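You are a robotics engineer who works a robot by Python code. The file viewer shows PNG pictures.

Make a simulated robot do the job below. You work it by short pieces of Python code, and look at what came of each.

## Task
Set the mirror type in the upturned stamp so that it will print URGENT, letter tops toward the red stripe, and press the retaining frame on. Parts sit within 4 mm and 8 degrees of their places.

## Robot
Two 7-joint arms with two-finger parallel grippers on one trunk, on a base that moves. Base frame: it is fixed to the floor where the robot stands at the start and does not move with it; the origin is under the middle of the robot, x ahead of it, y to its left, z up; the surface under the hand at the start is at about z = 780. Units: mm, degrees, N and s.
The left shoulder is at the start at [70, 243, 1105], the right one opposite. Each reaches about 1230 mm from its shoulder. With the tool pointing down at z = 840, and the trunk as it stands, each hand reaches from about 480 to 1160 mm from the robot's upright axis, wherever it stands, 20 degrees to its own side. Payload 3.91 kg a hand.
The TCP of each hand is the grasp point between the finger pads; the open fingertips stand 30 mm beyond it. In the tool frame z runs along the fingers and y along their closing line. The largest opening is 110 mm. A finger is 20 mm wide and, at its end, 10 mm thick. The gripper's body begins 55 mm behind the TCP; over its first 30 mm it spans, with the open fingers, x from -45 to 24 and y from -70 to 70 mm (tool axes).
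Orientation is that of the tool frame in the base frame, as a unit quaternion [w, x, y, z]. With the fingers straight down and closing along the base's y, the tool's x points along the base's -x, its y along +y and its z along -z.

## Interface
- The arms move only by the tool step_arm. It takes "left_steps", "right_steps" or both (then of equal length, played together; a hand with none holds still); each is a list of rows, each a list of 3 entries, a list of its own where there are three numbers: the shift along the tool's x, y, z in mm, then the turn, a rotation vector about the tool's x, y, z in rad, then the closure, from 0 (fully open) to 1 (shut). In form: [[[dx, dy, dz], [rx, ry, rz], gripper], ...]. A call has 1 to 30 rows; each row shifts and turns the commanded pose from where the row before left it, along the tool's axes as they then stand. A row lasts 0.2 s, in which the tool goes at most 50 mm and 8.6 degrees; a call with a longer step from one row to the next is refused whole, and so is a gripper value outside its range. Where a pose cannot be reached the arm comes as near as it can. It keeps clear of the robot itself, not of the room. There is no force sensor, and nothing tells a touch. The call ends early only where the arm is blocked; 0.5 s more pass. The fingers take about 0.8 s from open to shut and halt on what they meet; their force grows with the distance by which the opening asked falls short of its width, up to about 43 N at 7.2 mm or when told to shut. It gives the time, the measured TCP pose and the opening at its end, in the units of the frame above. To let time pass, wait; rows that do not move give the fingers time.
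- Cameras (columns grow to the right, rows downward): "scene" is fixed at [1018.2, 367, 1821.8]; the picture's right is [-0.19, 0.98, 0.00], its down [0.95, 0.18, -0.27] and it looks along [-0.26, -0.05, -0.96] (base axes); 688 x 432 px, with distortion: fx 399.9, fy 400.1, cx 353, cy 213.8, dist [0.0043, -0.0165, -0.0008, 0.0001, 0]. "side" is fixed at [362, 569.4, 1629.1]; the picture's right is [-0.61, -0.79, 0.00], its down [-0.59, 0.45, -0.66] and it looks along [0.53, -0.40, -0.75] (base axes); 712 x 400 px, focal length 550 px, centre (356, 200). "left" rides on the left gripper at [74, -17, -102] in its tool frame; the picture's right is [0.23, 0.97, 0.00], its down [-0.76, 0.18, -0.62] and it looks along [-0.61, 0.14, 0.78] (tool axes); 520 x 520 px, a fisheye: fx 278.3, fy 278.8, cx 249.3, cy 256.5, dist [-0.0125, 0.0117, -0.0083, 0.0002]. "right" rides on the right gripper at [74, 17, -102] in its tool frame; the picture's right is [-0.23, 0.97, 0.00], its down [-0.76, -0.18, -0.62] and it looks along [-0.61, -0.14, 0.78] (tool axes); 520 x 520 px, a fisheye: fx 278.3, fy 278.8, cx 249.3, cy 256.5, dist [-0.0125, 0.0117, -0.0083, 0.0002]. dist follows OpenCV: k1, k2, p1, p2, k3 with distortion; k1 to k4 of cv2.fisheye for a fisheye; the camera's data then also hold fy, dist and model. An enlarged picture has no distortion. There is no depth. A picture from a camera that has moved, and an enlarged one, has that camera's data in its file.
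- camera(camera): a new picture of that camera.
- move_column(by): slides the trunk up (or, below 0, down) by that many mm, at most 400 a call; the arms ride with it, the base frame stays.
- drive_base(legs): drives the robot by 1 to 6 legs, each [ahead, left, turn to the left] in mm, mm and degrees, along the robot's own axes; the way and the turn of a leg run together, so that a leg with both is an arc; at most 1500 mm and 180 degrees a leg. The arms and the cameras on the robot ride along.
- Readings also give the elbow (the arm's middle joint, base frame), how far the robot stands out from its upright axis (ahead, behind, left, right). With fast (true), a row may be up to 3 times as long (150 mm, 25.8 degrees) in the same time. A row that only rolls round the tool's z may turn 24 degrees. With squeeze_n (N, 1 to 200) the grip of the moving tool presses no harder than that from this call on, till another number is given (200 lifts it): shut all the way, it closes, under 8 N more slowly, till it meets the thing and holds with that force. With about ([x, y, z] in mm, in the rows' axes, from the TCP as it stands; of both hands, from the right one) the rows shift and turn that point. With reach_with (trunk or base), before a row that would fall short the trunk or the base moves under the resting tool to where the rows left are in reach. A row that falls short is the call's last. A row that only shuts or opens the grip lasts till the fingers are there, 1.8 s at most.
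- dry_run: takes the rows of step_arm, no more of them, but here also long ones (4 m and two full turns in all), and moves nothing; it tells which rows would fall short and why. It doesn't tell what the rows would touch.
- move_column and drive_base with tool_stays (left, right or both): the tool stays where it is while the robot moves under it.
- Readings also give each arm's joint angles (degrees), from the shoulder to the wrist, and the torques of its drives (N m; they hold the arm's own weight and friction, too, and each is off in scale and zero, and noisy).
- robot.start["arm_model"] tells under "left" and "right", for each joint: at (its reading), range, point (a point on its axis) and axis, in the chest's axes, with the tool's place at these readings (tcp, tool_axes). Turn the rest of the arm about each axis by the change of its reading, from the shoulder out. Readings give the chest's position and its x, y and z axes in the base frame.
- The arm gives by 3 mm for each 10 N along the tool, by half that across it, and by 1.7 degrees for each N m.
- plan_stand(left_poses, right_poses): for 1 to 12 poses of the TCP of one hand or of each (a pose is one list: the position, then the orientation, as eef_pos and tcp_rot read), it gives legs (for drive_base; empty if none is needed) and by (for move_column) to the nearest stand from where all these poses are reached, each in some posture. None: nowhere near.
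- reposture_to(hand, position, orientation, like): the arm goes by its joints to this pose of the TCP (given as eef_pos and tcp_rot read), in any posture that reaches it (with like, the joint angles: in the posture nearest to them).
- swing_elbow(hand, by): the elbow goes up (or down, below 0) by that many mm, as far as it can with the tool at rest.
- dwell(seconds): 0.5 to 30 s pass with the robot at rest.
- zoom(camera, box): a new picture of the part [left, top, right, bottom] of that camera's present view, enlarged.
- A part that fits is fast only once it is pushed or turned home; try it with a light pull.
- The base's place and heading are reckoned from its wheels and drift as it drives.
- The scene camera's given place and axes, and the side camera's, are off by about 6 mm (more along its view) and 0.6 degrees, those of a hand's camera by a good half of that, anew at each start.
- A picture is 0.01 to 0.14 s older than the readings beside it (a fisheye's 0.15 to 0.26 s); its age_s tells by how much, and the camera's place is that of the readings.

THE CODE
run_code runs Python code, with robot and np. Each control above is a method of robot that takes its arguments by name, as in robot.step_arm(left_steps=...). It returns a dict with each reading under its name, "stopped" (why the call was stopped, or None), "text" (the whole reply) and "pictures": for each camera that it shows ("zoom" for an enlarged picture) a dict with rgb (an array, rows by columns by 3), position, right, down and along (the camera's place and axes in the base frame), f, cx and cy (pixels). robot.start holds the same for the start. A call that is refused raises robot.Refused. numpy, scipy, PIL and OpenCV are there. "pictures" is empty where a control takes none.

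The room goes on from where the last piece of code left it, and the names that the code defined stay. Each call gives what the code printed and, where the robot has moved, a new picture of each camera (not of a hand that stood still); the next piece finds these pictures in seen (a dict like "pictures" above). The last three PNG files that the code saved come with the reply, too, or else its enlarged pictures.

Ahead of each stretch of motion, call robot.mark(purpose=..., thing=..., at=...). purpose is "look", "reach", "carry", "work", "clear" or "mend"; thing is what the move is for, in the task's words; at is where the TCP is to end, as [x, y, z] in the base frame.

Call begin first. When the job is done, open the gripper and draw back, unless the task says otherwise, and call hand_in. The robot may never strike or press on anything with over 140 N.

Request:
begin()

```text
The code runs in /workdir/runs/start0.
time_s: 0.0
left_eef_pos: [713.8, 566.0, 1137.4]
left_tcp_rot: [0.0, -0.001, 1.0, 0.0]
left_width: 110.0
left_joint angles: [89.1, 69.9, -63.2, 96.9, 92.6, -115.4, 27.5]
left_joint torques: [32.92, -0.78, 18.18, -1.07, 0.19, -0.11, -0.3]
left_elbow: [285.9, 737.4, 1116.4]
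right_eef_pos: [737.6, -60.6, 1120.1]
right_tcp_rot: [0.0, 0.0, 1.0, -0.001]
right_width: 109.9
right_joint angles: [87.6, 29.8, -63.1, 102.2, -87.0, 115.3, -107.5]
right_joint torques: [62.02, 0.89, 15.38, -0.81, -0.1, -0.46, -0.04]
right_elbow: [554.7, -483.4, 1096.8]
trunk travel left (down, up): [-550.0, 390.0]
robot x, y, heading: [0.1, 3.4, -0.2]
stands out: [795.0, 270.0, 829.0, 571.0]
chest position: [10.6, 3.9, 1103.2]
chest axes: [[1.0, 0.0, -0.0094], [0.0, 1.0, -0.003], [0.0094, 0.003, 1.0]]
at 0 s; pictures: scene, right, left, side
```

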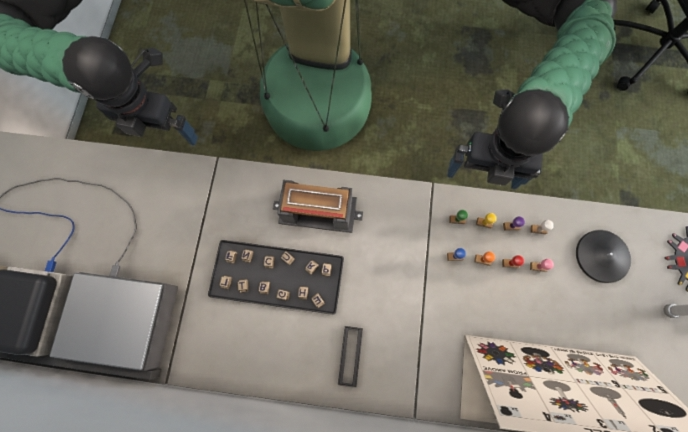

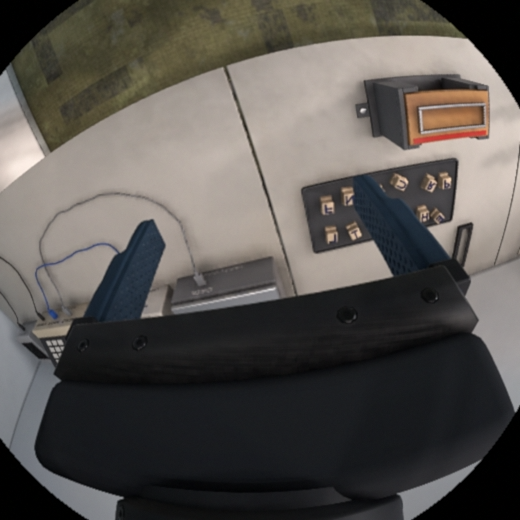

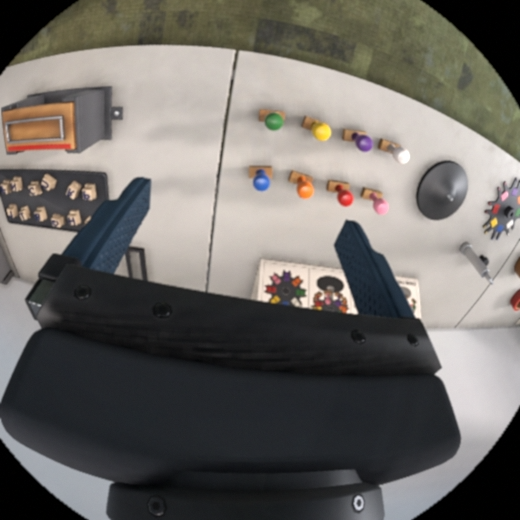

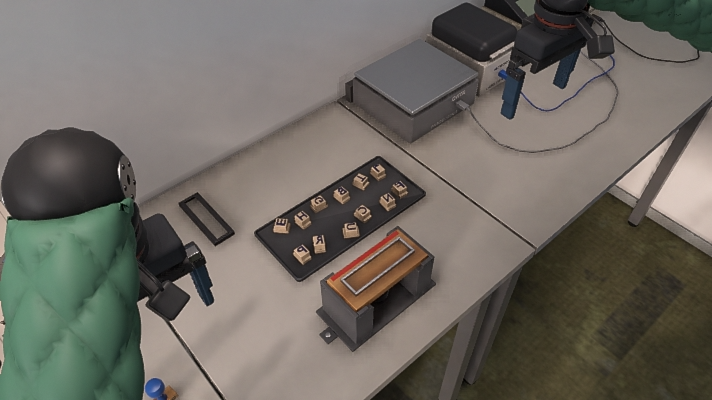

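```python
from PIL import Image
import json
print(robot.start.keys())
print(robot.start["arm_model"])
z1=robot.zoom(camera="scene", box=[200,225,350,325])
z2=robot.zoom(camera="scene", box=[260,165,375,245])
z3=robot.zoom(camera="side", box=[245,145,435,290])
for z in (z1,z2,z3):
    p=z["pictures"]["zoom"]; print({k:v for k,v in p.items() if k!='rgb'}, p['rgb'].shape)
print(z1['text'])
```

```text
dict_keys(['stopped', 'text', 'time_s', 'left_eef_pos', 'left_tcp_rot', 'left_width', 'left_joint angles', 'left_joint torques', 'left_elbow', 'right_eef_pos', 'right_tcp_rot', 'right_width', 'right_joint angles', 'right_joint torques', 'right_elbow', 'trunk travel left (down, up)', 'robot x, y, heading', 'stands out', 'chest position', 'chest axes', 'pictures', 'arm_model'])
{'left': {'at': [89.07, 69.91, -63.2, 96.9, 92.62, -115.42, 27.46], 'range': [[-66.0, 170.0], [-23.0, 147.0], [-147.0, 147.0], [2.0, 144.0], [-164.0, 164.0], [-115.0, 115.0], [-172.0, 172.0]], 'point': [[59.5, 152.6, 1.8], [59.5, 239.2, 2.0], [115.3, 391.6, 2.1], [276.5, 735.7, 18.8], [419.8, 702.0, 91.2], [689.3, 560.0, 241.0], [690.3, 560.3, 186.0]], 'axis': [[0.0, -1.0, -0.003], [0.0068, -0.003, 1.0], [-0.3435, -0.9391, -0.0005], [0.4175, -0.1522, -0.8959], [-0.7939, 0.4185, -0.4411], [-0.4606, -0.8875, -0.0129], [-0.0176, -0.0054, 0.9998]], 'slides': [False, False, False, False, False, False, False], 'tcp': [692.6, 561.0, 51.0], 'tool_axes': [[-0.9998, -0.0004, -0.0176], [-0.0005, 1.0, 0.0054], [0.0176, 0.0054, -0.9998]]}, 'right': {'at': [87.55, 29.76, -63.12, 102.2, -86.98, 115.29, -107.48], 'range': [[-66.0, 170.0], [-23.0, 147.0], [-147.0, 147.0], [2.0, 144.0], [-164.0, 164.0], [-115.0, 115.0], [-172.0, 172.0]], 'point': [[59.6, -159.2, 0.8], [59.6, -245.8, 0.6], [200.3, -326.3, -4.3], [545.8, -485.5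, 0.5], [623.0, -360.0, 72.5], [712.5, -67.9, 220.5], [713.5, -67.7, 165.5]], 'axis': [[0.0, -1.0, -0.003], [-0.0332, 0.003, -0.9994], [0.8676, -0.4963, -0.0303], [-0.1947, -0.3952, 0.8977], [0.2638, 0.8604, 0.436], [-0.9537, 0.3005, -0.0159], [0.0181, 0.0046, -0.9998]], 'slides': [False, False, False, False, False, False, False], 'tcp': [716.0, -67.1, 30.5], 'tool_axes': [[-0.9998, 0.0, -0.0181], [0.0, 1.0, 0.0046], [0.0181, 0.0046, -0.9998]]}}
{'position': array([1018.2,  367. , 1821.8]), 'right': array([-0.1852,  0.9827,  0.    ]), 'down': array([ 0.9467,  0.1784, -0.2682]), 'along': array([-0.2636, -0.0497, -0.9634]), 'f': 1732.6, 'cx': 681.9, 'cy': -48.8, 'age_s': 0.09} (433, 688, 3)
{'position': array([1018.2,  367. , 1821.8]), 'right': array([-0.1852,  0.9827,  0.    ]), 'down': array([ 0.9467,  0.1784, -0.2682]), 'along': array([-0.2636, -0.0497, -0.9634]), 'f': 2166.6, 'cx': 536.4, 'cy': 264.2, 'age_s': 0.09} (433, 688, 3)
{'position': array([ 362. ,  569.4, 1629.1]), 'right': array([-0.6068, -0.7949,  0.    ]), 'down': array([-0.5949,  0.4541, -0.6632]), 'along': array([ 0.5272, -0.4025, -0.7484]), 'f': 1515.8, 'cx': 400.1, 'cy': 151.7, 'age_s': 0.072} (400, 712, 3)
4.33 times; it has an f, cx and cy of its own
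at 0 s; pictures: 002_zoom.png, 003_zoom.png, 004_zoom.png
```

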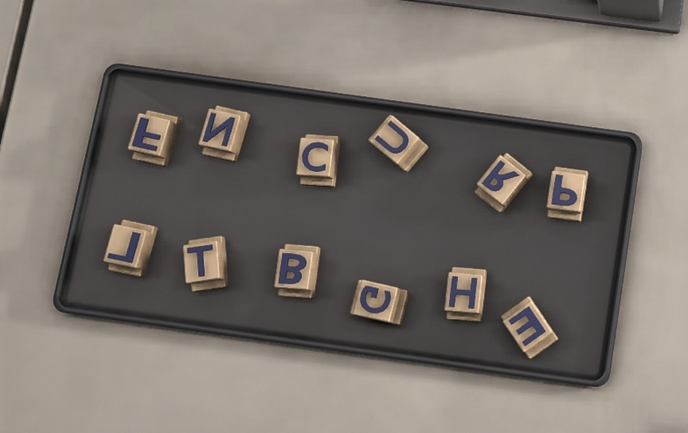

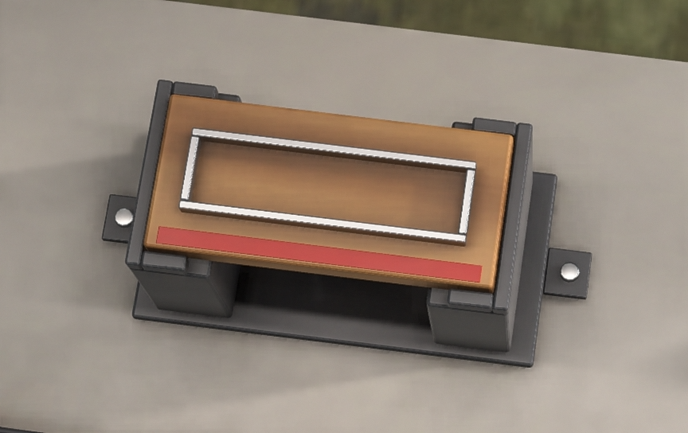

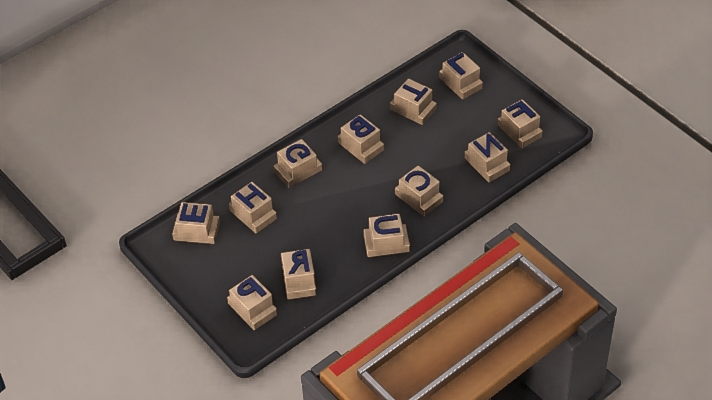

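```python
Z={}
def zm(name,cam,box):
    z=robot.zoom(camera=cam, box=box); p=z["pictures"]["zoom"]; Z[name]=p
    return p
a=zm('sc_trayL',"scene",[210,240,290,305])
b=zm('sc_trayR',"scene",[265,245,345,315])
c=zm('sc_frame',"scene",[310,320,390,392])
for k,p in Z.items(): print(k,p['f'],p['cx'],p['cy'],p['rgb'].shape)
```

```text
sc_trayL 2667.0 1030.9 -175.0 (433, 688, 3)
sc_trayR 2475.4 640.9 -193.1 (433, 688, 3)
sc_frame 2403.4 361.8 -638.3 (433, 688, 3)
at 0 s; pictures: 005_zoom.png, 006_zoom.png, 007_zoom.png
```

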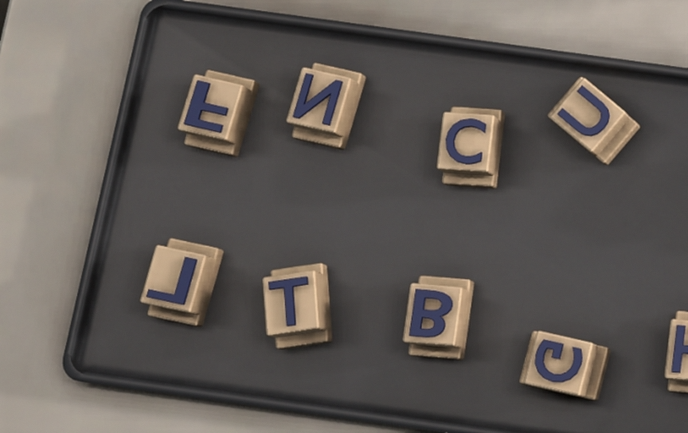

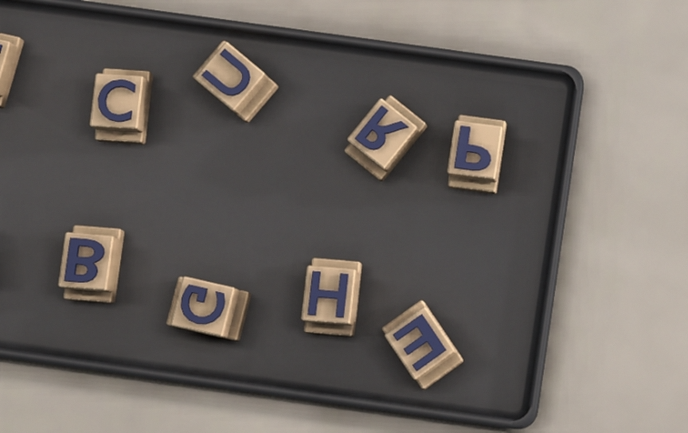

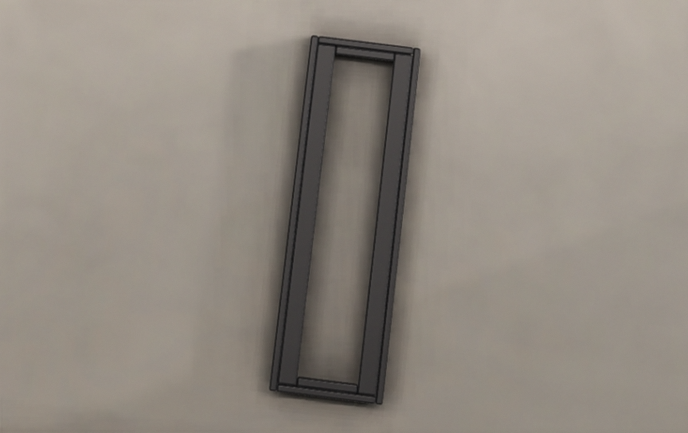

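```python
a=zm('sd_stamp',"side",[310,220,445,355])
b=zm('sd_frame',"side",[150,185,268,251])
c=zm('sd_trayL',"side",[262,200,380,266])
for k,p in Z.items(): print(k,p['f'],p['cx'],p['cy'],p['rgb'].shape)
```

```text
sc_trayL 2667.0 1030.9 -175.0 (433, 688, 3)
sc_trayR 2475.4 640.9 -193.1 (433, 688, 3)
sc_frame 2403.4 361.8 -638.3 (433, 688, 3)
sd_stamp 1628.1 292.3 -59.3 (400, 712, 3)
sd_frame 3315.6 1243.0 91.4 (400, 712, 3)
sd_trayL 3315.6 567.2 0.9 (400, 712, 3)
at 0 s; pictures: 008_zoom.png, 009_zoom.png, 010_zoom.png
```

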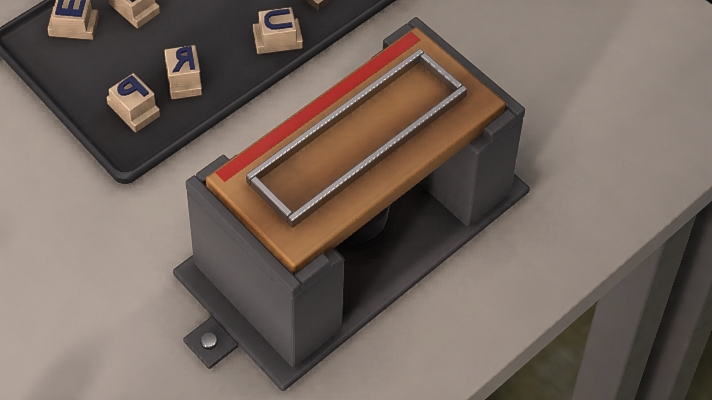

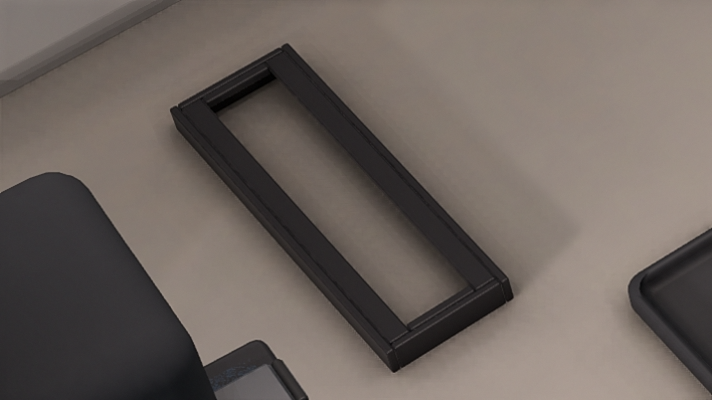

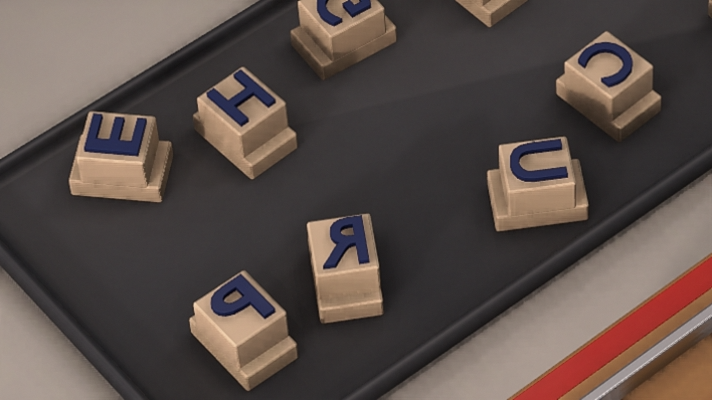

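```python
import cv2
from scipy.spatial.transform import Rotation as Rot
from scipy.optimize import least_squares
def ray(p,u,v):
    if p.get('model')=='fisheye' or ('dist' in p and len(p['dist'])==4):
        K=np.array([[p['f'],0,p['cx']],[0,p.get('fy',p['f']),p['cy']],[0,0,1.]])
        xy=cv2.fisheye.undistortPoints(np.array([[[u,v]]],float),K,np.array(p['dist'],float))[0,0]
    elif 'dist' in p:
        K=np.array([[p['f'],0,p['cx']],[0,p.get('fy',p['f']),p['cy']],[0,0,1.]])
        xy=cv2.undistortPoints(np.array([[[u,v]]],float),K,np.array(p['dist'],float))[0,0]
    else:
        xy=((u-p['cx'])/p['f'],(v-p['cy'])/p['f'])
    d=xy[0]*np.array(p['right'])+xy[1]*np.array(p['down'])+np.array(p['along'])
    return np.array(p['position'],float),d/np.linalg.norm(d)
def onz(p,u,v,z):
    o,d=ray(p,u,v); return o+d*(z-o[2])/d[2]
def tri(*obs):
    A=np.zeros((3,3));b=np.zeros(3);rs=[]
    for p,u,v in obs:
        o,d=ray(p,u,v);M=np.eye(3)-np.outer(d,d);A+=M;b+=M@o;rs.append((o,M))
    X=np.linalg.solve(A,b)
    return X,[round(float(np.linalg.norm(M@(X-o))),2) for o,M in rs]
def proj(p,X):
    X=np.atleast_2d(X)-np.array(p['position'])
    c=np.stack([X@np.array(p['right']),X@np.array(p['down']),X@np.array(p['along'])],-1)
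    if 'dist' in p and len(p['dist'])==4:
        r=np.hypot(c[:,0],c[:,1]);th=np.arctan2(r,c[:,2]);k=p['dist']
        td=th*(1+k[0]*th**2+k[1]*th**4+k[2]*th**6+k[3]*th**8)
        s=td/np.maximum(r,1e-9)
        return np.stack([p['f']*c[:,0]*s+p['cx'],p.get('fy',p['f'])*c[:,1]*s+p['cy']],-1)
    x=c[:,0]/c[:,2];y=c[:,1]/c[:,2]
    if 'dist' in p:
        k1,k2,p1,p2,k3=p['dist'];r2=x*x+y*y;R=1+k1*r2+k2*r2**2+k3*r2**3
        x,y=x*R+2*p1*x*y+p2*(r2+2*x*x),y*R+p1*(r2+2*y*y)+2*p2*x*y
    return np.stack([p['f']*x+p['cx'],p.get('fy',p['f'])*y+p['cy']],-1)
Z['sc_tray']=z1['pictures']['zoom'];Z['sc_stamp']=z2['pictures']['zoom'];Z['sd_tray']=z3['pictures']['zoom']
np.set_printoptions(precision=1,suppress=True,linewidth=150)
for k,p in robot.start['pictures'].items(): print(k,{a:b for a,b in p.items() if a!='rgb'})
print('rim corners outer')
for a,b in [((193,129),(466,90)),((476,163),(293,220)),((465,241),(247,177)),((180,208),(420,51))]:
    print(tri((Z['sc_stamp'],*a),(Z['sd_stamp'],*b)))
print('screw',tri((Z['sc_stamp'],570,271),(Z['sd_stamp'],209,340)))
print('stripe')
for a,b in [((158,227),(420,40)),((156,243),(410,31)),((482,267),(224,181)),((480,282),(216,171))]:
    print(tri((Z['sc_stamp'],*a),(Z['sd_stamp'],*b)))
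print('frame')
for a,b in [((313,37),(509,279)),((419,49),(392,349)),((381,402),(172,108)),((272,389),(287,44))]:
    print(tri((Z['sc_frame'],*a),(Z['sd_frame'],*b)))
print('letters')
for n,a,b in [('U',(390,139),(385,224)),('R',(498,177),(299,261)),('G',(374,298),(297,154)),('E',(526,324),(196,213)),('N',(219,127),(487,145)),('T',(202,261),(414,93))]:
    print(n,tri((Z['sc_tray'],*a),(Z['sd_tray'],*b)))
```

```text
scene {'position': array([1018.2,  367. , 1821.8]), 'right': array([-0.2,  1. ,  0. ]), 'down': array([ 0.9,  0.2, -0.3]), 'along': array([-0.3, -0. , -1. ]), 'f': 399.9, 'cx': 353.0, 'cy': 213.8, 'fy': 400.1, 'dist': array([ 0., -0., -0.,  0.,  0.]), 'model': 'radial', 'age_s': 0.09}
right {'position': array([ 663. ,  -41.2, 1221.8]), 'right': array([ 0.2,  1. , -0. ]), 'down': array([ 0.8, -0.2,  0.6]), 'along': array([ 0.6, -0.1, -0.8]), 'f': 278.3, 'cx': 249.3, 'cy': 256.5, 'fy': 278.8, 'dist': array([-0.,  0., -0.,  0.]), 'model': 'fisheye', 'age_s': 0.233}
left {'position': array([ 641.5,  550.4, 1240.5]), 'right': array([-0.2,  1. , -0. ]), 'down': array([0.8, 0.2, 0.6]), 'along': array([ 0.6,  0.1, -0.8]), 'f': 278.3, 'cx': 249.3, 'cy': 256.5, 'fy': 278.8, 'dist': array([-0.,  0., -0.,  0.]), 'model': 'fisheye', 'age_s': 0.219}
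side {'position': array([ 362. ,  569.4, 1629.1]), 'right': array([-0.6, -0.8,  0. ]), 'down': array([-0.6,  0.5, -0.7]), 'along': array([ 0.5, -0.4, -0.7]), 'f': 549.5, 'cx': 356.0, 'cy': 200.0, 'age_s': 0.072}
rim corners outer
(array([732.4, 158.9, 892.6]), [4.66, 4.66])
(array([724. , 287.5, 892.4]), [4.26, 4.26])
(array([760.7, 290.1, 891.4]), [4.69, 4.69])
(array([769.5, 161.2, 891.7]), [4.46, 4.46])
screw (array([738.9, 335.2, 793.8]), [4.63, 4.63])
stripe
(array([778.7, 152.6, 886.1]), [4.79, 4.79])
(array([786.5, 153.8, 887.5]), [4.76, 4.76])
(array([769.4, 299.3, 885.4]), [4.61, 4.61])
(array([776.7, 299.7, 886.5]), [4.39, 4.39])
frame
(array([1025.6,  352.2,  796.8]), [4.68, 4.68])
(array([1022.1,  395.6,  798.1]), [4.46, 4.46])
(array([1156.9,  405.7,  797.6]), [5.31, 5.31])
(array([1160.2,  362.2,  797.6]), [5.08, 5.08])
letters
U (array([888.5, 173.7, 813.9]), [5.87, 5.87])
R (array([898.2, 239.9, 813.8]), [5.17, 5.17])
G (array([979.1, 185.1, 812.9]), [5.45, 5.45])
E (array([976.9, 272.9, 812.6]), [4.7, 4.7])
N (array([900.4,  73.7, 817.2]), [5.13, 5.13])
T (array([976.8,  81.9, 812.5]), [4.38, 4.38])
at 0 s; pictures: none, as the robot has not moved
```

```python
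np.set_printoptions(precision=3,suppress=True,linewidth=150)
a=zm('l0_stamp',"left",[0,55,130,185])
b=zm('r0_stamp',"right",[352,40,500,188])
c=zm('l0_tray',"left",[0,140,120,260])
for k in ['l0_stamp','r0_stamp','l0_tray']: print(k,{a:b for a,b in Z[k].items() if a!='rgb'},Z[k]['rgb'].shape)
```

```text
l0_stamp {'position': array([ 641.5,  550.4, 1240.5]), 'right': array([-0.229,  0.974, -0.001]), 'down': array([0.763, 0.18 , 0.621]), 'along': array([ 0.605,  0.141, -0.783]), 'f': 279.0, 'cx': 598.1, 'cy': 598.1, 'age_s': 0.219} (520, 520, 3)
r0_stamp {'position': array([ 663. ,  -41.2, 1221.8]), 'right': array([ 0.227,  0.974, -0.003]), 'down': array([ 0.762, -0.176,  0.624]), 'along': array([ 0.607, -0.143, -0.782]), 'f': 276.5, 'cx': -73.1, 'cy': 592.7, 'age_s': 0.233} (520, 520, 3)
l0_tray {'position': array([ 641.5,  550.4, 1240.5]), 'right': array([-0.229,  0.974, -0.001]), 'down': array([0.763, 0.18 , 0.621]), 'along': array([ 0.605,  0.141, -0.783]), 'f': 577.4, 'cx': 809.8, 'cy': 443.5, 'age_s': 0.219} (520, 520, 3)
at 0 s; pictures: 011_zoom.png, 012_zoom.png, 013_zoom.png
```

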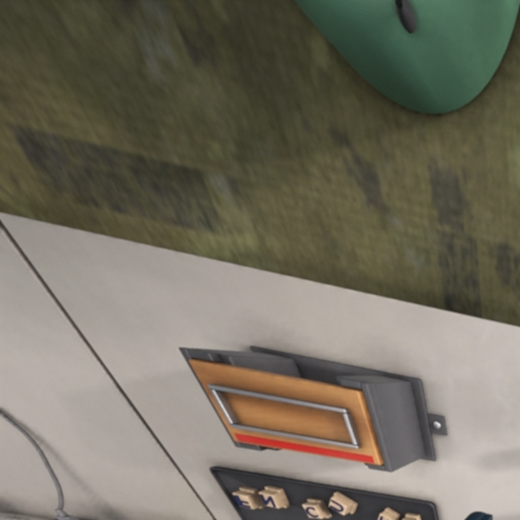

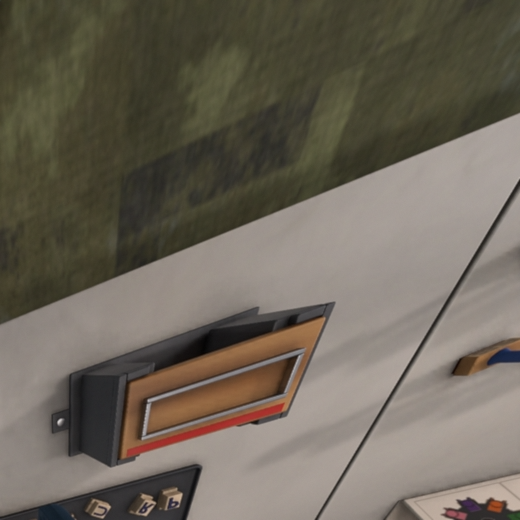

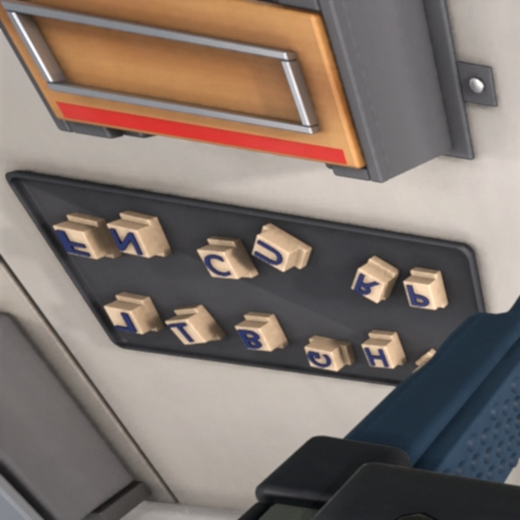

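```python
a=zm('l0_stamp',"left",[10,100,85,160])
b=zm('r0_stamp',"right",[405,85,485,150])
c=zm('r0_tray',"right",[375,160,460,235])
for k in ['l0_stamp','r0_stamp','r0_tray']: print(k,Z[k]['f'],Z[k]['cx'],Z[k]['cy'])
```

```text
l0_stamp 732.7 1038.4 750.6
r0_stamp 676.3 -451.9 766.9
r0_tray 996.2 -485.5 531.0
at 0 s; pictures: 014_zoom.png, 015_zoom.png, 016_zoom.png
```

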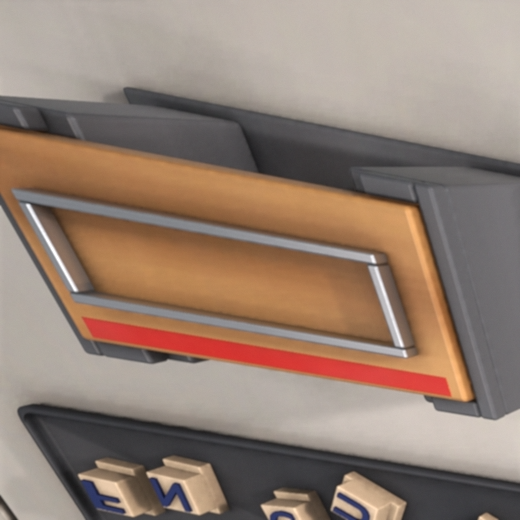

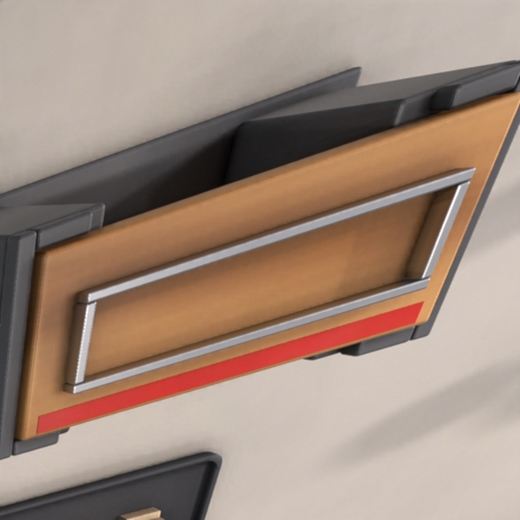

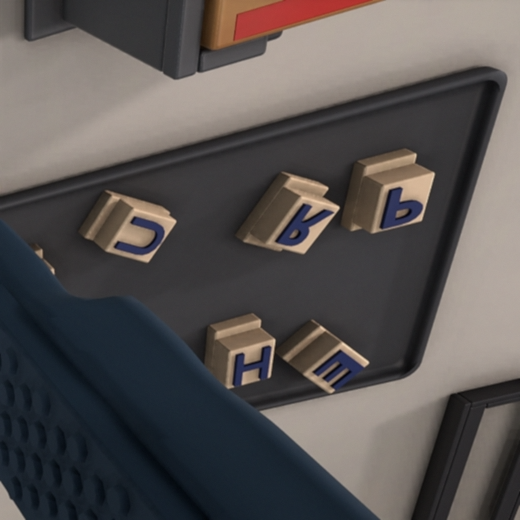

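```python
def bluemask(rgb):
    r=rgb.astype(float)
    return (r[...,2]-r[...,0]>8)&(r[...,2]-r[...,1]>12)
def blobs(p,amin=60):
    m=bluemask(p['rgb']).astype(np.uint8)
    n,l,s,c=cv2.connectedComponentsWithStats(m)
    return [(tuple(np.round(c[i],2)),int(s[i,4])) for i in range(1,n) if s[i,4]>amin]
def redquad(p):
    r=p['rgb'].astype(float)
    m=((r[...,0]>1.9*r[...,1])&(r[...,0]>100)&(r[...,1]<1.35*r[...,2]+8)).astype(np.uint8)
    n,l,s,c=cv2.connectedComponentsWithStats(m)
    i=1+np.argmax(s[1:,4]); m=(l==i).astype(np.uint8)
    big=cv2.resize(m*255,None,fx=4,fy=4,interpolation=cv2.INTER_LINEAR)>127
    cs,_=cv2.findContours(big.astype(np.uint8),cv2.RETR_EXTERNAL,cv2.CHAIN_APPROX_NONE)
    C=(max(cs,key=len)[:,0,:]+0.5)/4-0.5
    for e in np.arange(1,10,0.5):
        q=cv2.approxPolyDP(C.astype(np.float32)[:,None],e,True)[:,0]
        if len(q)==4:break
    lines=[]
    for k in range(4):
        a,b=q[k],q[(k+1)%4];d=(b-a)/np.linalg.norm(b-a);nn=np.array([-d[1],d[0]])
        t=(C-a)@d/np.linalg.norm(b-a);sel=(t>0.15)&(t<0.85)&(abs((C-a)@nn)<2.5)
        P=C[sel];mu=P.mean(0);u,sv,vt=np.linalg.svd(P-mu,full_matrices=False);lines.append((vt[1],vt[1]@mu))
    return np.array([np.linalg.solve([lines[k-1][0],lines[k][0]],[lines[k-1][1],lines[k][1]]) for k in range(4)])
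for k in ['sc_stamp','sd_stamp','l0_stamp','r0_stamp']:
    q=redquad(Z[k]);print(k,q.tolist(),[np.round(onz(Z[k],*x,880),1).tolist() for x in q])
for k in ['sc_tray','sd_tray','l0_tray','r0_tray']:
    print(k)
    for c,a in blobs(Z[k]): print('  ',c,a,np.round(onz(Z[k],*c,805),1))
```

```text
sc_stamp [[155.50666327101536, 242.35479175578163], [478.99960267306466, 281.7624756195748], [481.4528780561421, 266.00643030566164], [159.2269250372241, 225.95421409682893]] [[782.3, 147.2, 880.0], [773.4, 294.5, 880.0], [765.9, 294.2, 880.0], [774.5, 147.0, 880.0]]
sd_stamp [[420.6059755066229, 39.55007324775851], [410.7124156876038, 31.16284315380538], [214.67977608799822, 172.02977608799821], [224.05592082281166, 181.40592082281165]] [[783.0, 153.8, 880.0], [791.3, 154.3, 880.0], [781.3, 302.6, 880.0], [773.2, 302.1, 880.0]]
l0_stamp [[81.0126244013628, 316.0366091441015], [92.57896228138408, 337.1624844639106], [451.1027613714512, 396.1764466372612], [445.2199378102506, 377.47909956594134]] [[783.0, 162.9, 880.0], [791.1, 163.3, 880.0], [781.1, 308.9, 880.0], [773.3, 308.3, 880.0]]
r0_stamp [[424.00544991428495, 300.56935879875545], [38.14133619816818, 415.5993407319665], [35.882836367899166, 434.1005578991979], [414.9884209364856, 322.3042109359264]] [[768.5, 307.4, 880.0], [778.9, 160.6, 880.0], [787.0, 161.2, 880.0], [776.4, 308.0, 880.0]]
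sc_tray
   (np.float64(218.5), np.float64(129.01)) 331 [898.2  65.1 805. ]
   (np.float64(143.29), np.float64(135.15)) 326 [910.   22.3 805. ]
   (np.float64(394.4), np.float64(139.44)) 235 [885.  168.9 805. ]
   (np.float64(312.35), np.float64(155.87)) 211 [903.5 123.6 805. ]
   (np.float64(497.2), np.float64(177.34)) 314 [895.7 233.4 805. ]
   (np.float64(561.99), np.float64(193.02)) 319 [897.7 272.7 805. ]
   (np.float64(128.31), np.float64(249.52)) 254 [976.5  31.6 805. ]
   (np.float64(199.8), np.float64(256.38)) 209 [972.6  73.5 805. ]
   (np.float64(290.78), np.float64(268.24)) 435 [969.4 127.1 805. ]
   (np.float64(462.64), np.float64(292.19)) 312 [964.3 228.  805. ]
   (np.float64(373.43), np.float64(299.29)) 278 [977.8 178.3 805. ]
   (np.float64(528.82), np.float64(323.92)) 395 [974.8 269.3 805. ]
sd_tray
   (np.float64(455.68), np.float64(63.34)) 126 [988.6  37.5 805. ]
   (np.float64(415.77), np.float64(91.4)) 87 [983.6  80.  805. ]
   (np.float64(521.2), np.float64(108.91)) 162 [921.6  28.6 805. ]
   (np.float64(360.94), np.float64(126.43)) 220 [979.8 134.  805. ]
   (np.float64(487.87), np.float64(145.02)) 163 [908.9  71.4 805. ]
   (np.float64(296.92), np.float64(151.88)) 144 [987.9 185.9 805. ]
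   (np.float64(419.7), np.float64(178.35)) 110 [913.8 130.5 805. ]
   (np.float64(250.17), np.float64(195.69)) 175 [973.9 235.9 805. ]
   (np.float64(192.98), np.float64(214.53)) 228 [983.8 277.2 805. ]
   (np.float64(385.01), np.float64(225.04)) 157 [894.6 176.  805. ]
   (np.float64(299.66), np.float64(260.24)) 201 [905.4 240.8 805. ]
   (np.float64(249.84), np.float64(287.6)) 219 [906.8 280.7 805. ]
l0_tray
   (np.float64(124.72), np.float64(241.13)) 295 [906.8  81.7 805. ]
   (np.float64(69.17), np.float64(244.18)) 305 [919.   39.6 805. ]
   (np.float64(268.86), np.float64(254.76)) 198 [893.4 184.1 805. ]
   (np.float64(213.35), np.float64(264.4)) 147 [911.6 139.7 805. ]
   (np.float64(362.5), np.float64(286.0)) 207 [904.2 247.8 805. ]
   (np.float64(416.11), np.float64(297.78)) 186 [905.1 287.3 805. ]
   (np.float64(126.4), np.float64(324.99)) 175 [985.8  49.1 805. ]
   (np.float64(475.94), np.float64(415.66)) 10057 [1016.9  320.   805. ]
   (np.float64(180.81), np.float64(329.59)) 101 [980.2  91.2 805. ]
   (np.float64(249.01), np.float64(339.17)) 264 [977.1 143.3 805. ]
   (np.float64(375.82), np.float64(357.19)) 159 [971.3 243.5 805. ]
   (np.float64(317.32), np.float64(358.61)) 134 [984.4 194.  805. ]
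   (np.float64(442.08), np.float64(360.27)) 64 [961.4 298.6 805. ]
   (np.float64(414.56), np.float64(386.5)) 148 [995.6 270.5 805. ]
   (np.float64(392.77), np.float64(416.46)) 736 [1035.6  244.6  805. ]
r0_tray
   (np.float64(399.07), np.float64(209.42)) 806 [900.8 288.  805. ]
   (np.float64(300.24), np.float64(226.1)) 756 [899.3 249.1 805. ]
   (np.float64(143.64), np.float64(237.38)) 575 [889.5 184.5 805. ]
   (np.float64(28.72), np.float64(256.5)) 739 [887.3 136.9 805. ]
   (np.float64(180.2), np.float64(348.45)) 949 [950.3 209.4 805. ]
   (np.float64(251.6), np.float64(366.18)) 576 [967.8 243.8 805. ]
   (np.float64(341.04), np.float64(368.82)) 730 [978.8 285.2 805. ]
   (np.float64(286.3), np.float64(442.94)) 70 [1018.3  270.3  805. ]
   (np.float64(299.58), np.float64(455.74)) 80 [1028.2  278.6  805. ]
   (np.float64(334.37), np.float64(485.94)) 202 [1052.5  300.8  805. ]
   (np.float64(360.94), np.float64(509.0)) 65 [1071.9  318.4  805. ]
at 0 s; pictures: none, as the robot has not moved
```

```python
OBS=[]  # (cam, picname, point, u, v, sigma)
def add(cam,pic,d,s=0.7):
    for k,(u,v) in d.items(): OBS.append((cam,pic,k,u,v,s))
add('scene','sc_stamp',dict(s0=(155.5,242.35),s1=(479.0,281.76),s2=(481.45,266.0),s3=(159.2,225.95),scrL=(570,271),scrR=(123.5,216.5)))
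add('side','sd_stamp',dict(s3=(420.6,39.55),s0=(410.7,31.16),s1=(214.7,172.0),s2=(224.06,181.4),scrL=(208.5,340.5)))
add('left','l0_stamp',dict(s3=(81.0,316.0),s0=(92.6,337.2),s1=(451.1,396.2),s2=(445.2,377.5)))
add('right','r0_stamp',dict(s2=(424.0,300.6),s3=(38.1,415.6),s0=(35.9,434.1),s1=(415.0,322.3)))
add('scene','sc_tray',dict(N=(218.5,129.0),F=(143.3,135.15),U=(394.4,139.4),C=(312.35,155.9),R=(497.2,177.3),P=(562,193),L=(128.3,249.5),T=(199.8,256.4),B=(290.8,268.2),H=(462.6,292.2),G=(373.4,299.3),E=(528.8,323.9)))
add('side','sd_tray',dict(L=(455.7,63.3),T=(415.8,91.4),F=(521.2,108.9),B=(360.9,126.4),N=(487.9,145.0),G=(296.9,151.9),C=(419.7,178.35),H=(250.2,195.7),E=(193.0,214.5),U=(385.0,225.0),R=(299.7,260.2),P=(249.8,287.6)))
add('left','l0_tray',dict(N=(124.7,241.1),F=(69.2,244.2),U=(268.9,254.8),C=(213.35,264.4),R=(362.5,286.0),P=(416.1,297.8),L=(126.4,325.0),T=(180.8,329.6),B=(249.0,339.2),H=(375.8,357.2),G=(317.3,358.6)),0.9)
add('left','l0_tray',dict(scrL=(477,85)),1.0)
add('right','r0_tray',dict(P=(399.1,209.4),R=(300.2,226.1),U=(143.6,237.4),H=(251.6,366.2),E=(341.0,368.8)),1.0)
def corr(p,x):
    q=dict(p);R=Rot.from_rotvec(np.radians(x[3:6])).as_matrix()
    q['position']=np.array(p['position'])+x[:3]
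    for k in ('right','down','along'): q[k]=R@np.array(p[k])
    return q
cams=['scene','side','left','right'];pts=sorted({o[2] for o in OBS if sum(1 for q in OBS if q[2]==o[2])>1})
X0=np.array([tri(*[(Z[o[1]],o[3],o[4]) for o in OBS if o[2]==k])[0] for k in pts])
SIG=dict(scene=[4,4,6,.35,.35,.35],side=[4,4,5,.35,.35,.35],left=[2.2,2.2,2.5,.2,.2,.2],right=[2.2,2.2,2.5,.2,.2,.2])
def res(x):
    C={c:x[6*i:6*i+6] for i,c in enumerate(cams)};P=dict(zip(pts,x[24:].reshape(-1,3)));r=[]
    for c,pic,k,u,v,s in OBS:
        if k in P: r+=list((proj(corr(Z[pic],C[c]),P[k])[0]-(u,v))/s)
    for c in cams: r+=list(C[c]/SIG[c])
    L=[P[k][2] for k in 'NFUCRPLTBHGE'];r+=list((np.array(L)-np.mean(L))/0.3)
    L=[P[k][2] for k in ('s0','s1','s2','s3')];r+=list((np.array(L)-np.mean(L))/0.3)
    return np.array(r)
sol=least_squares(res,np.r_[np.zeros(24),X0.ravel()])
CC={c:sol.x[6*i:6*i+6] for i,c in enumerate(cams)};PT=dict(zip(pts,sol.x[24:].reshape(-1,3)))
np.set_printoptions(precision=2,suppress=True,linewidth=150)
print(CC);print(np.sqrt(np.mean(sol.fun**2)))
for k in PT: print(k,PT[k])
cov=np.linalg.inv(sol.jac.T@sol.jac);print(np.sqrt(np.diag(cov))[24:30])
```

```text
{'scene': array([ 2.28,  5.84, -1.69,  0.39, -0.17,  0.2 ]), 'side': array([ 1.69, -3.19, -2.85,  0.39,  0.07,  0.04]), 'left': array([-2.4 ,  0.04,  2.06, -0.05, -0.01, -0.09]), 'right': array([ 1.2 , -0.84, -1.06, -0.03, -0.09, -0.24])}
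0.39480518780227736
B [975.78 140.51 805.26]
C [910.15 136.86 805.26]
E [980.73 282.07 805.25]
F [917.27  36.31 805.32]
G [983.86 191.5  805.22]
H [970.28 241.01 805.19]
L [983.52  45.7  805.36]
N [905.11  78.58 805.26]
P [903.65 285.38 805.21]
R [901.91 246.19 805.38]
T [979.21  87.3  805.2 ]
U [891.53 181.84 805.3 ]
s0 [789.3  159.48 879.28]
s1 [779.53 306.29 879.22]
s2 [771.73 305.81 879.2 ]
s3 [781.23 159.   879.18]
scrL [741.68 342.56 786.8 ]
[2.36 1.91 3.16 2.18 1.88 3.16]
at 0 s; pictures: none, as the robot has not moved
```

```python
from PIL import ImageDraw
def ortho(p,c,z,hw,hh,s=10,yaw=0,grid=5):
    # view from above: up = direction yaw (0 = +x), right = -y
    W=int(2*hw*s);H=int(2*hh*s)
    a=(np.arange(W)+0.5)/s-hw;b=hh-(np.arange(H)+0.5)/s
    A,B=np.meshgrid(a,b);t=np.radians(yaw);up=np.array([np.cos(t),np.sin(t)]);rt=np.array([np.sin(t),-np.cos(t)])
    X=np.stack([c[0]+A*rt[0]+B*up[0],c[1]+A*rt[1]+B*up[1],np.full_like(A,z)],-1).reshape(-1,3)
    uv=proj(p,X).reshape(H,W,2).astype(np.float32)
    im=cv2.remap(np.ascontiguousarray(p['rgb']),uv[...,0],uv[...,1],cv2.INTER_CUBIC)
    if grid:
        for g in np.arange(-200,201,grid):
            x=int((g+hw)*s);y=int((hh-g)*s);col=(255,255,0) if g==0 else (0,255,0);L=14 if g%(2*grid)==0 else 7
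            if 0<=x<W: im[:L,x]=col;im[-L:,x]=col
            if 0<=y<H: im[y,:L]=col;im[y,-L:]=col
    return im
def save(name,im): Image.fromarray(im).save(name)
def zat(cam,X,half,base=None):
    p0=base or robot.start['pictures'][cam]
    u,v=proj(corr(p0,CC[cam]),X)[0]
    p=robot.zoom(camera=cam,box=[int(u-half),int(v-half*0.6),int(u+half),int(v+half*0.6)])['pictures']['zoom']
    return corr(p,CC[cam])
ZS={};ZD={}
for k in 'URGENT':
    ZS[k]=zat('scene',PT[k]-[0,0,5],40);ZD[k]=zat('side',PT[k]-[0,0,5],40)
    print(k,ZS[k]['f'],ZD[k]['f'])
r1=np.hstack([ortho(ZS[k],PT[k],804,25,25,6) for k in 'URG']);r2=np.hstack([ortho(ZD[k],PT[k],804,25,25,6) for k in 'URG'])
r3=np.hstack([ortho(ZS[k],PT[k],804,25,25,6) for k in 'ENT']);r4=np.hstack([ortho(ZD[k],PT[k],804,25,25,6) for k in 'ENT'])
save('a.png',np.vstack([r1,r2]));save('b.png',np.vstack([r3,r4]));save('c.png',ZD['U']['rgb'])
```

```text
U 3437.5 4579.1
R 3441.0 4579.1
G 3437.5 4579.1
E 3437.5 4579.1
N 3437.5 4579.1
T 3437.5 4579.1
at 0 s; pictures: a.png, b.png, c.png
```

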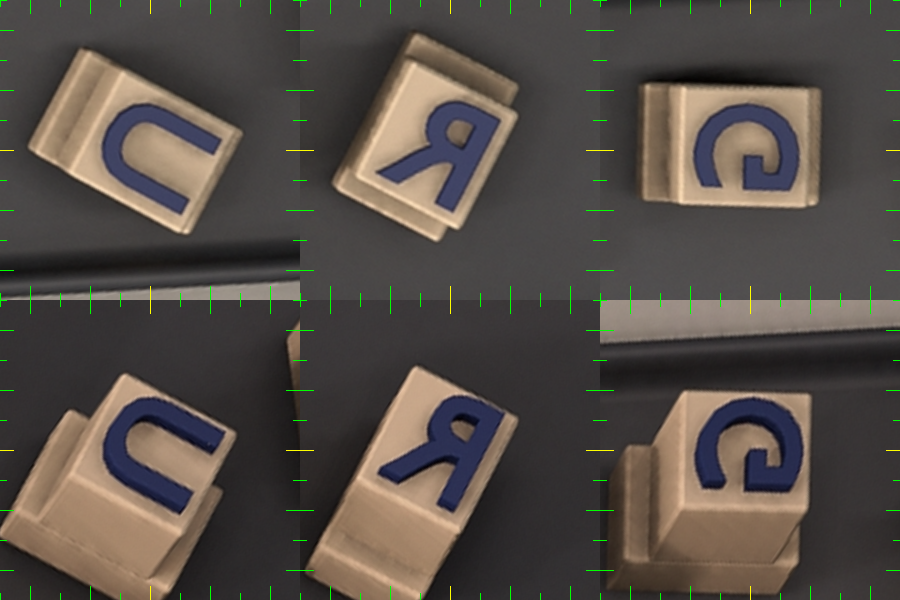

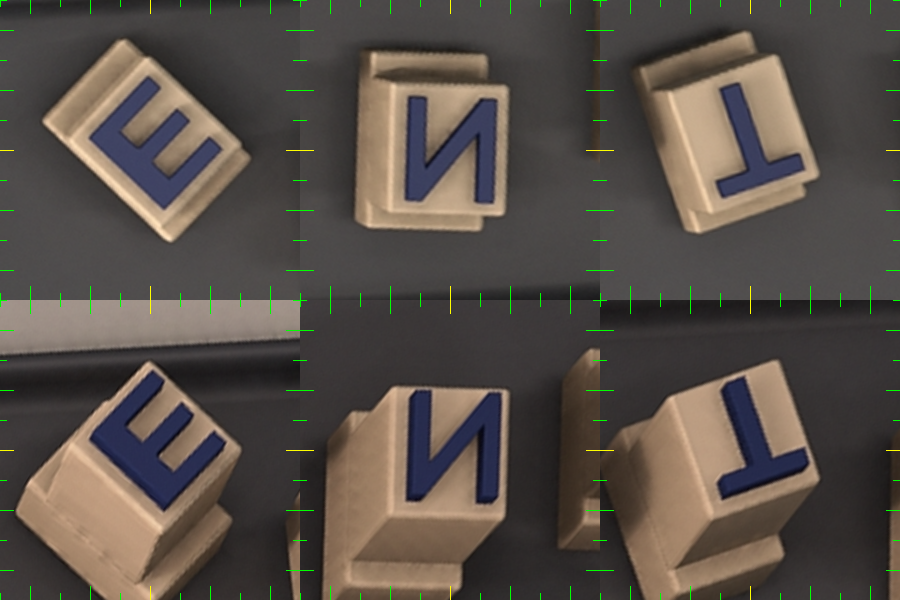

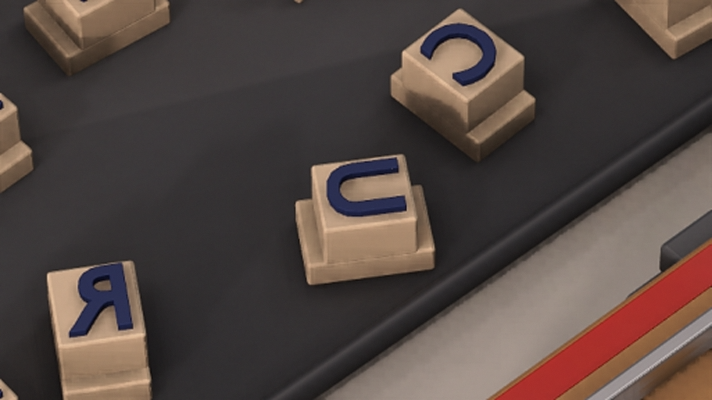

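```python
from scipy.ndimage import gaussian_filter, map_coordinates
def Rz(d):
    t=np.radians(d);return np.array([[np.cos(t),-np.sin(t),0],[np.sin(t),np.cos(t),0],[0,0,1.]])
def box_edges(lo,hi):
    E=[]
    for ax in range(3):
        o=[a for a in range(3) if a!=ax]
        for i in (0,1):
            for j in (0,1):
                a=np.zeros(3);a[o[0]]=(lo,hi)[i][o[0]];a[o[1]]=(lo,hi)[j][o[1]];b=a.copy();a[ax]=lo[ax];b[ax]=hi[ax];E.append((a,b))
    return E
def hidden(P,cam,boxes,eps=0.15):
    h=np.zeros(len(P),bool);D=cam-P
    for lo,hi in boxes:
        lo=np.array(lo)+eps;hi=np.array(hi)-eps
        with np.errstate(divide='ignore',invalid='ignore'):
            t1=(lo-P)/D;t2=(hi-P)/D
        tn=np.minimum(t1,t2).max(1);tf=np.maximum(t1,t2).min(1)
        h|=(tn<tf)&(tf>0)&(tn<1)
    return h
def samples(boxes,n=8):
    P=[];T=[]
    for lo,hi in boxes:
        for a,b in box_edges(lo,hi):
            for t in np.linspace(0.15,0.85,n): P.append(a+(b-a)*t);T.append((b-a)/np.linalg.norm(b-a))
    return np.array(P),np.array(T)
def overlay(p,items,sc=2,crop=None):
    im=Image.fromarray(p['rgb']).resize((p['rgb'].shape[1]*sc,p['rgb'].shape[0]*sc),Image.BICUBIC);d=ImageDraw.Draw(im)
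    for boxes,R,t,col in items:
        cam=R.T@(np.array(p['position'])-t)
        for lo,hi in boxes:
            for a,b in box_edges(lo,hi):
                n=max(6,int(np.linalg.norm(b-a)*1.2));P=a+(b-a)*np.linspace(0,1,n)[:,None]
                P=P[~hidden(P,cam,boxes)]
                if len(P):
                    for u,v in (proj(p,P@R.T+t)+0.5)*sc-0.5: d.rectangle([u-0.5,v-0.5,u+0.5,v+0.5],fill=col)
    im=np.array(im)
    if crop is not None:
        u,v=(proj(p,crop[0])[0]*sc).astype(int);h=crop[1];im=np.pad(im,((h,h),(h,h),(0,0)));im=im[v:v+2*h,u:u+2*h]
    return im
def pboxes(d): # origin at the foot's bottom centre, x = letter top
    w,hl,fl,fh,H=d
    return [((-fl/2,-w/2,0),(fl/2,w/2,fh)),((-hl/2,-w/2,fh-0.5),(hl/2,w/2,H))]
def gradimg(p,s=0.8):
    g=gaussian_filter(p['rgb'].astype(float),(s,s,0));return g
def match(p,g,Pw,Tw,rng=4,thr=4):
    uv=proj(p,Pw);t=proj(p,Pw+Tw*0.1)-uv;t/=np.linalg.norm(t,axis=1)[:,None];n=np.stack([-t[:,1],t[:,0]],1)
    s=np.arange(-rng,rng+.01,0.25);Q=uv[:,None]+n[:,None]*s[None,:,None]
    prof=0
    for o in (-1.5,0,1.5):
        QQ=Q+t[:,None]*o
        prof=prof+np.stack([map_coordinates(g[...,c],[QQ[...,1],QQ[...,0]],order=1,mode='nearest') for c in range(3)],-1)/3
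    gr=np.linalg.norm(np.gradient(prof,0.25,axis=1),axis=-1)
    gr=gaussian_filter(gr,(0,2))
    i=(gr*np.exp(-0.5*(s/(rng*1.2))**2)).argmax(1);gm=gr[np.arange(len(i)),i]
    H,W=g.shape[:2]
    ok=(gm>thr)&(i>0)&(i<len(s)-1)&(uv[:,0]>3)&(uv[:,1]>3)&(uv[:,0]<W-4)&(uv[:,1]<H-4)
    return Q[np.arange(len(i)),i],n,ok,gm
yaw0=dict(U=-118,R=-28,G=89,E=-135,N=-2,T=-161.6)
cen0={}
offs=dict(U=(1,-0.3),R=(0.7,2.2),G=(0.7,1),E=(-1.5,-0.7),N=(0,0.3),T=(2.7,1.7))
x=[20,22,30,7,20.5,783.2]
for k in 'URGENT': x+=[PT[k][0]+offs[k][0],PT[k][1]+offs[k][1],yaw0[k]]
x=np.array(x,float);G_={(k,j):gradimg(z[k]) for k in 'URGENT' for j,z in enumerate((ZS,ZD))}
for it,rng in enumerate((6,5,4,3,2.5,2.5)):
    M=[]
    for i,k in enumerate('URGENT'):
        R=Rz(x[8+3*i]);t=np.array([x[6+3*i],x[7+3*i],x[5]]);B=pboxes(x[:5]);P,T=samples(B)
        for j,z in enumerate((ZS,ZD)):
            p=z[k];vis=~hidden(P,R.T@(p['position']-t),B)
            q,n,ok,gm=match(p,G_[k,j],P@R.T+t,T@R.T,rng,9);M.append((i,p,vis&ok,q,n))
    def rs(x):
        P,T=samples(pboxes(x[:5]));r=[]
        for i,p,s,q,n in M:
            r.append(((proj(p,P[s]@Rz(x[8+3*i]).T+[x[6+3*i],x[7+3*i],x[5]])-q[s])*n[s]).sum(1))
        return np.concatenate(r)
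    so=least_squares(rs,x,loss='soft_l1',f_scale=0.5);x=so.x
print(x[:6],x[6:].reshape(-1,3),np.median(abs(so.fun)))
PD=x[:5].copy();ZT=x[5];PP={k:x[6+3*i:9+3*i].copy() for i,k in enumerate('URGENT')}
for nm,z in (('a.png',ZS),('b.png',ZD)):
    ims=[overlay(z[k],[(pboxes(PD),Rz(PP[k][2]),np.r_[PP[k][:2],ZT],(0,255,0))],2,(np.r_[PP[k][:2],ZT+10],170)) for k in 'URGENT']
    save(nm,np.vstack([np.hstack(ims[:3]),np.hstack(ims[3:])]))
```

```text
[ 19.6   21.6   29.52   6.53  18.84 784.43] [[ 891.14  181.32 -118.09]
 [ 902.38  248.14  -27.46]
 [ 984.31  192.15   88.11]
 [ 981.59  281.16 -132.93]
 [ 905.02   78.6    -1.36]
 [ 981.54   87.93 -160.88]] 0.5003866227925899
at 0 s; pictures: a.png, b.png
```

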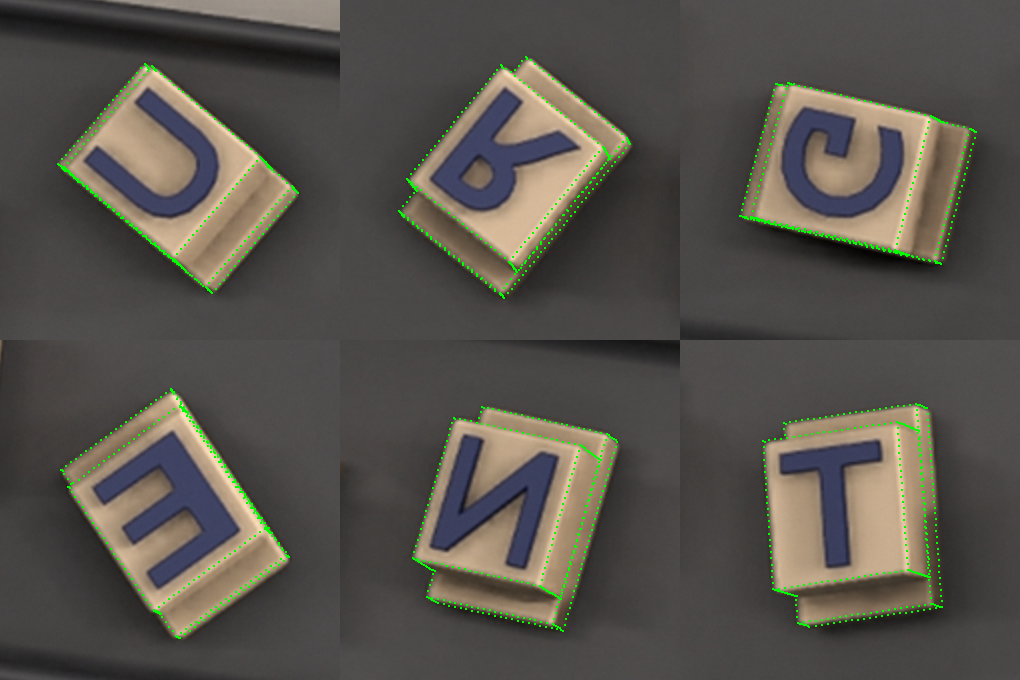

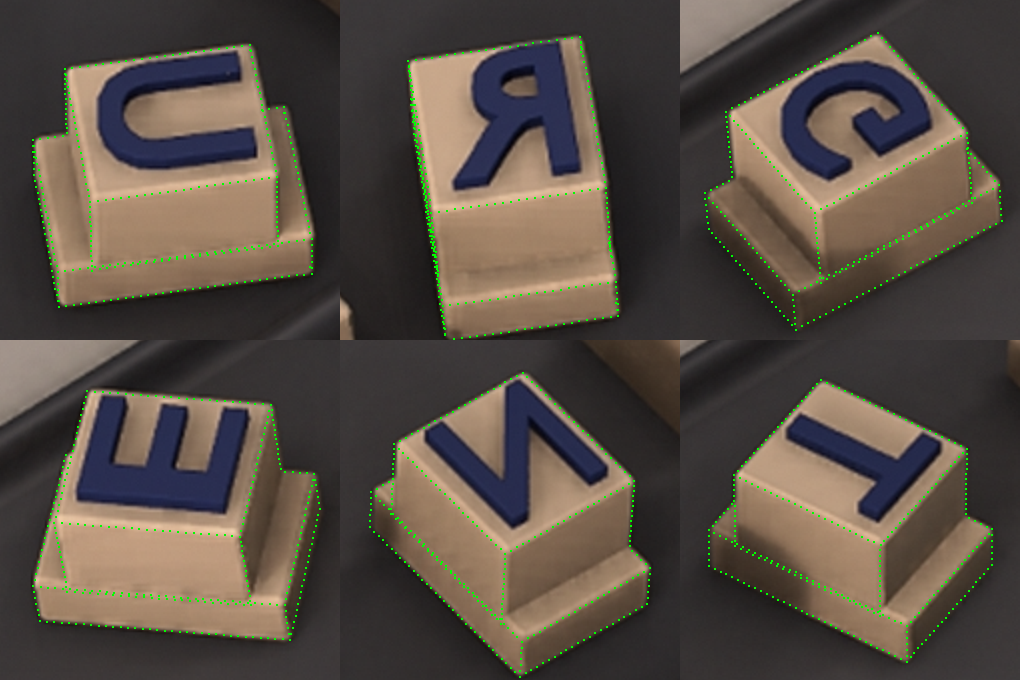

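```python
PD=np.array([19.7,21.7,29.7,6.7,19.2])
def rboxes(d): # origin on the stamp face at the channel's centre; x = toward the stripe
    L,W,t,h=d
    return [((W/2,-L/2-t,0),(W/2+t,L/2+t,h)),((-W/2-t,-L/2-t,0),(-W/2,L/2+t,h)),((-W/2,L/2,0),(W/2,L/2+t,h)),((-W/2,-L/2-t,0),(W/2,-L/2,h))]
c0=np.array([753.5,231,879.2])
ST={}
ST['scA']=zat('scene',c0+[2,-35,0],32);ST['scB']=zat('scene',c0+[-2,35,0],32)
ST['sdA']=zat('side',c0+[2,-35,0],50);ST['sdB']=zat('side',c0+[-2,35,0],50)
ST['l']=corr(Z['l0_stamp'],CC['left']);ST['r']=corr(Z['r0_stamp'],CC['right'])
save('a.png',np.vstack([ortho(ST['scA'],c0+[2,-35,0],885,45,28,10,3.8),ortho(ST['sdA'],c0+[2,-35,0],885,45,28,10,3.8)]))
save('b.png',np.vstack([ortho(ST['scB'],c0+[-2,35,0],885,45,28,10,3.8),ortho(ST['sdB'],c0+[-2,35,0],885,45,28,10,3.8)]))
save('c.png',ST['sdB']['rgb'])
```

```text
at 0 s; pictures: a.png, b.png, c.png
```

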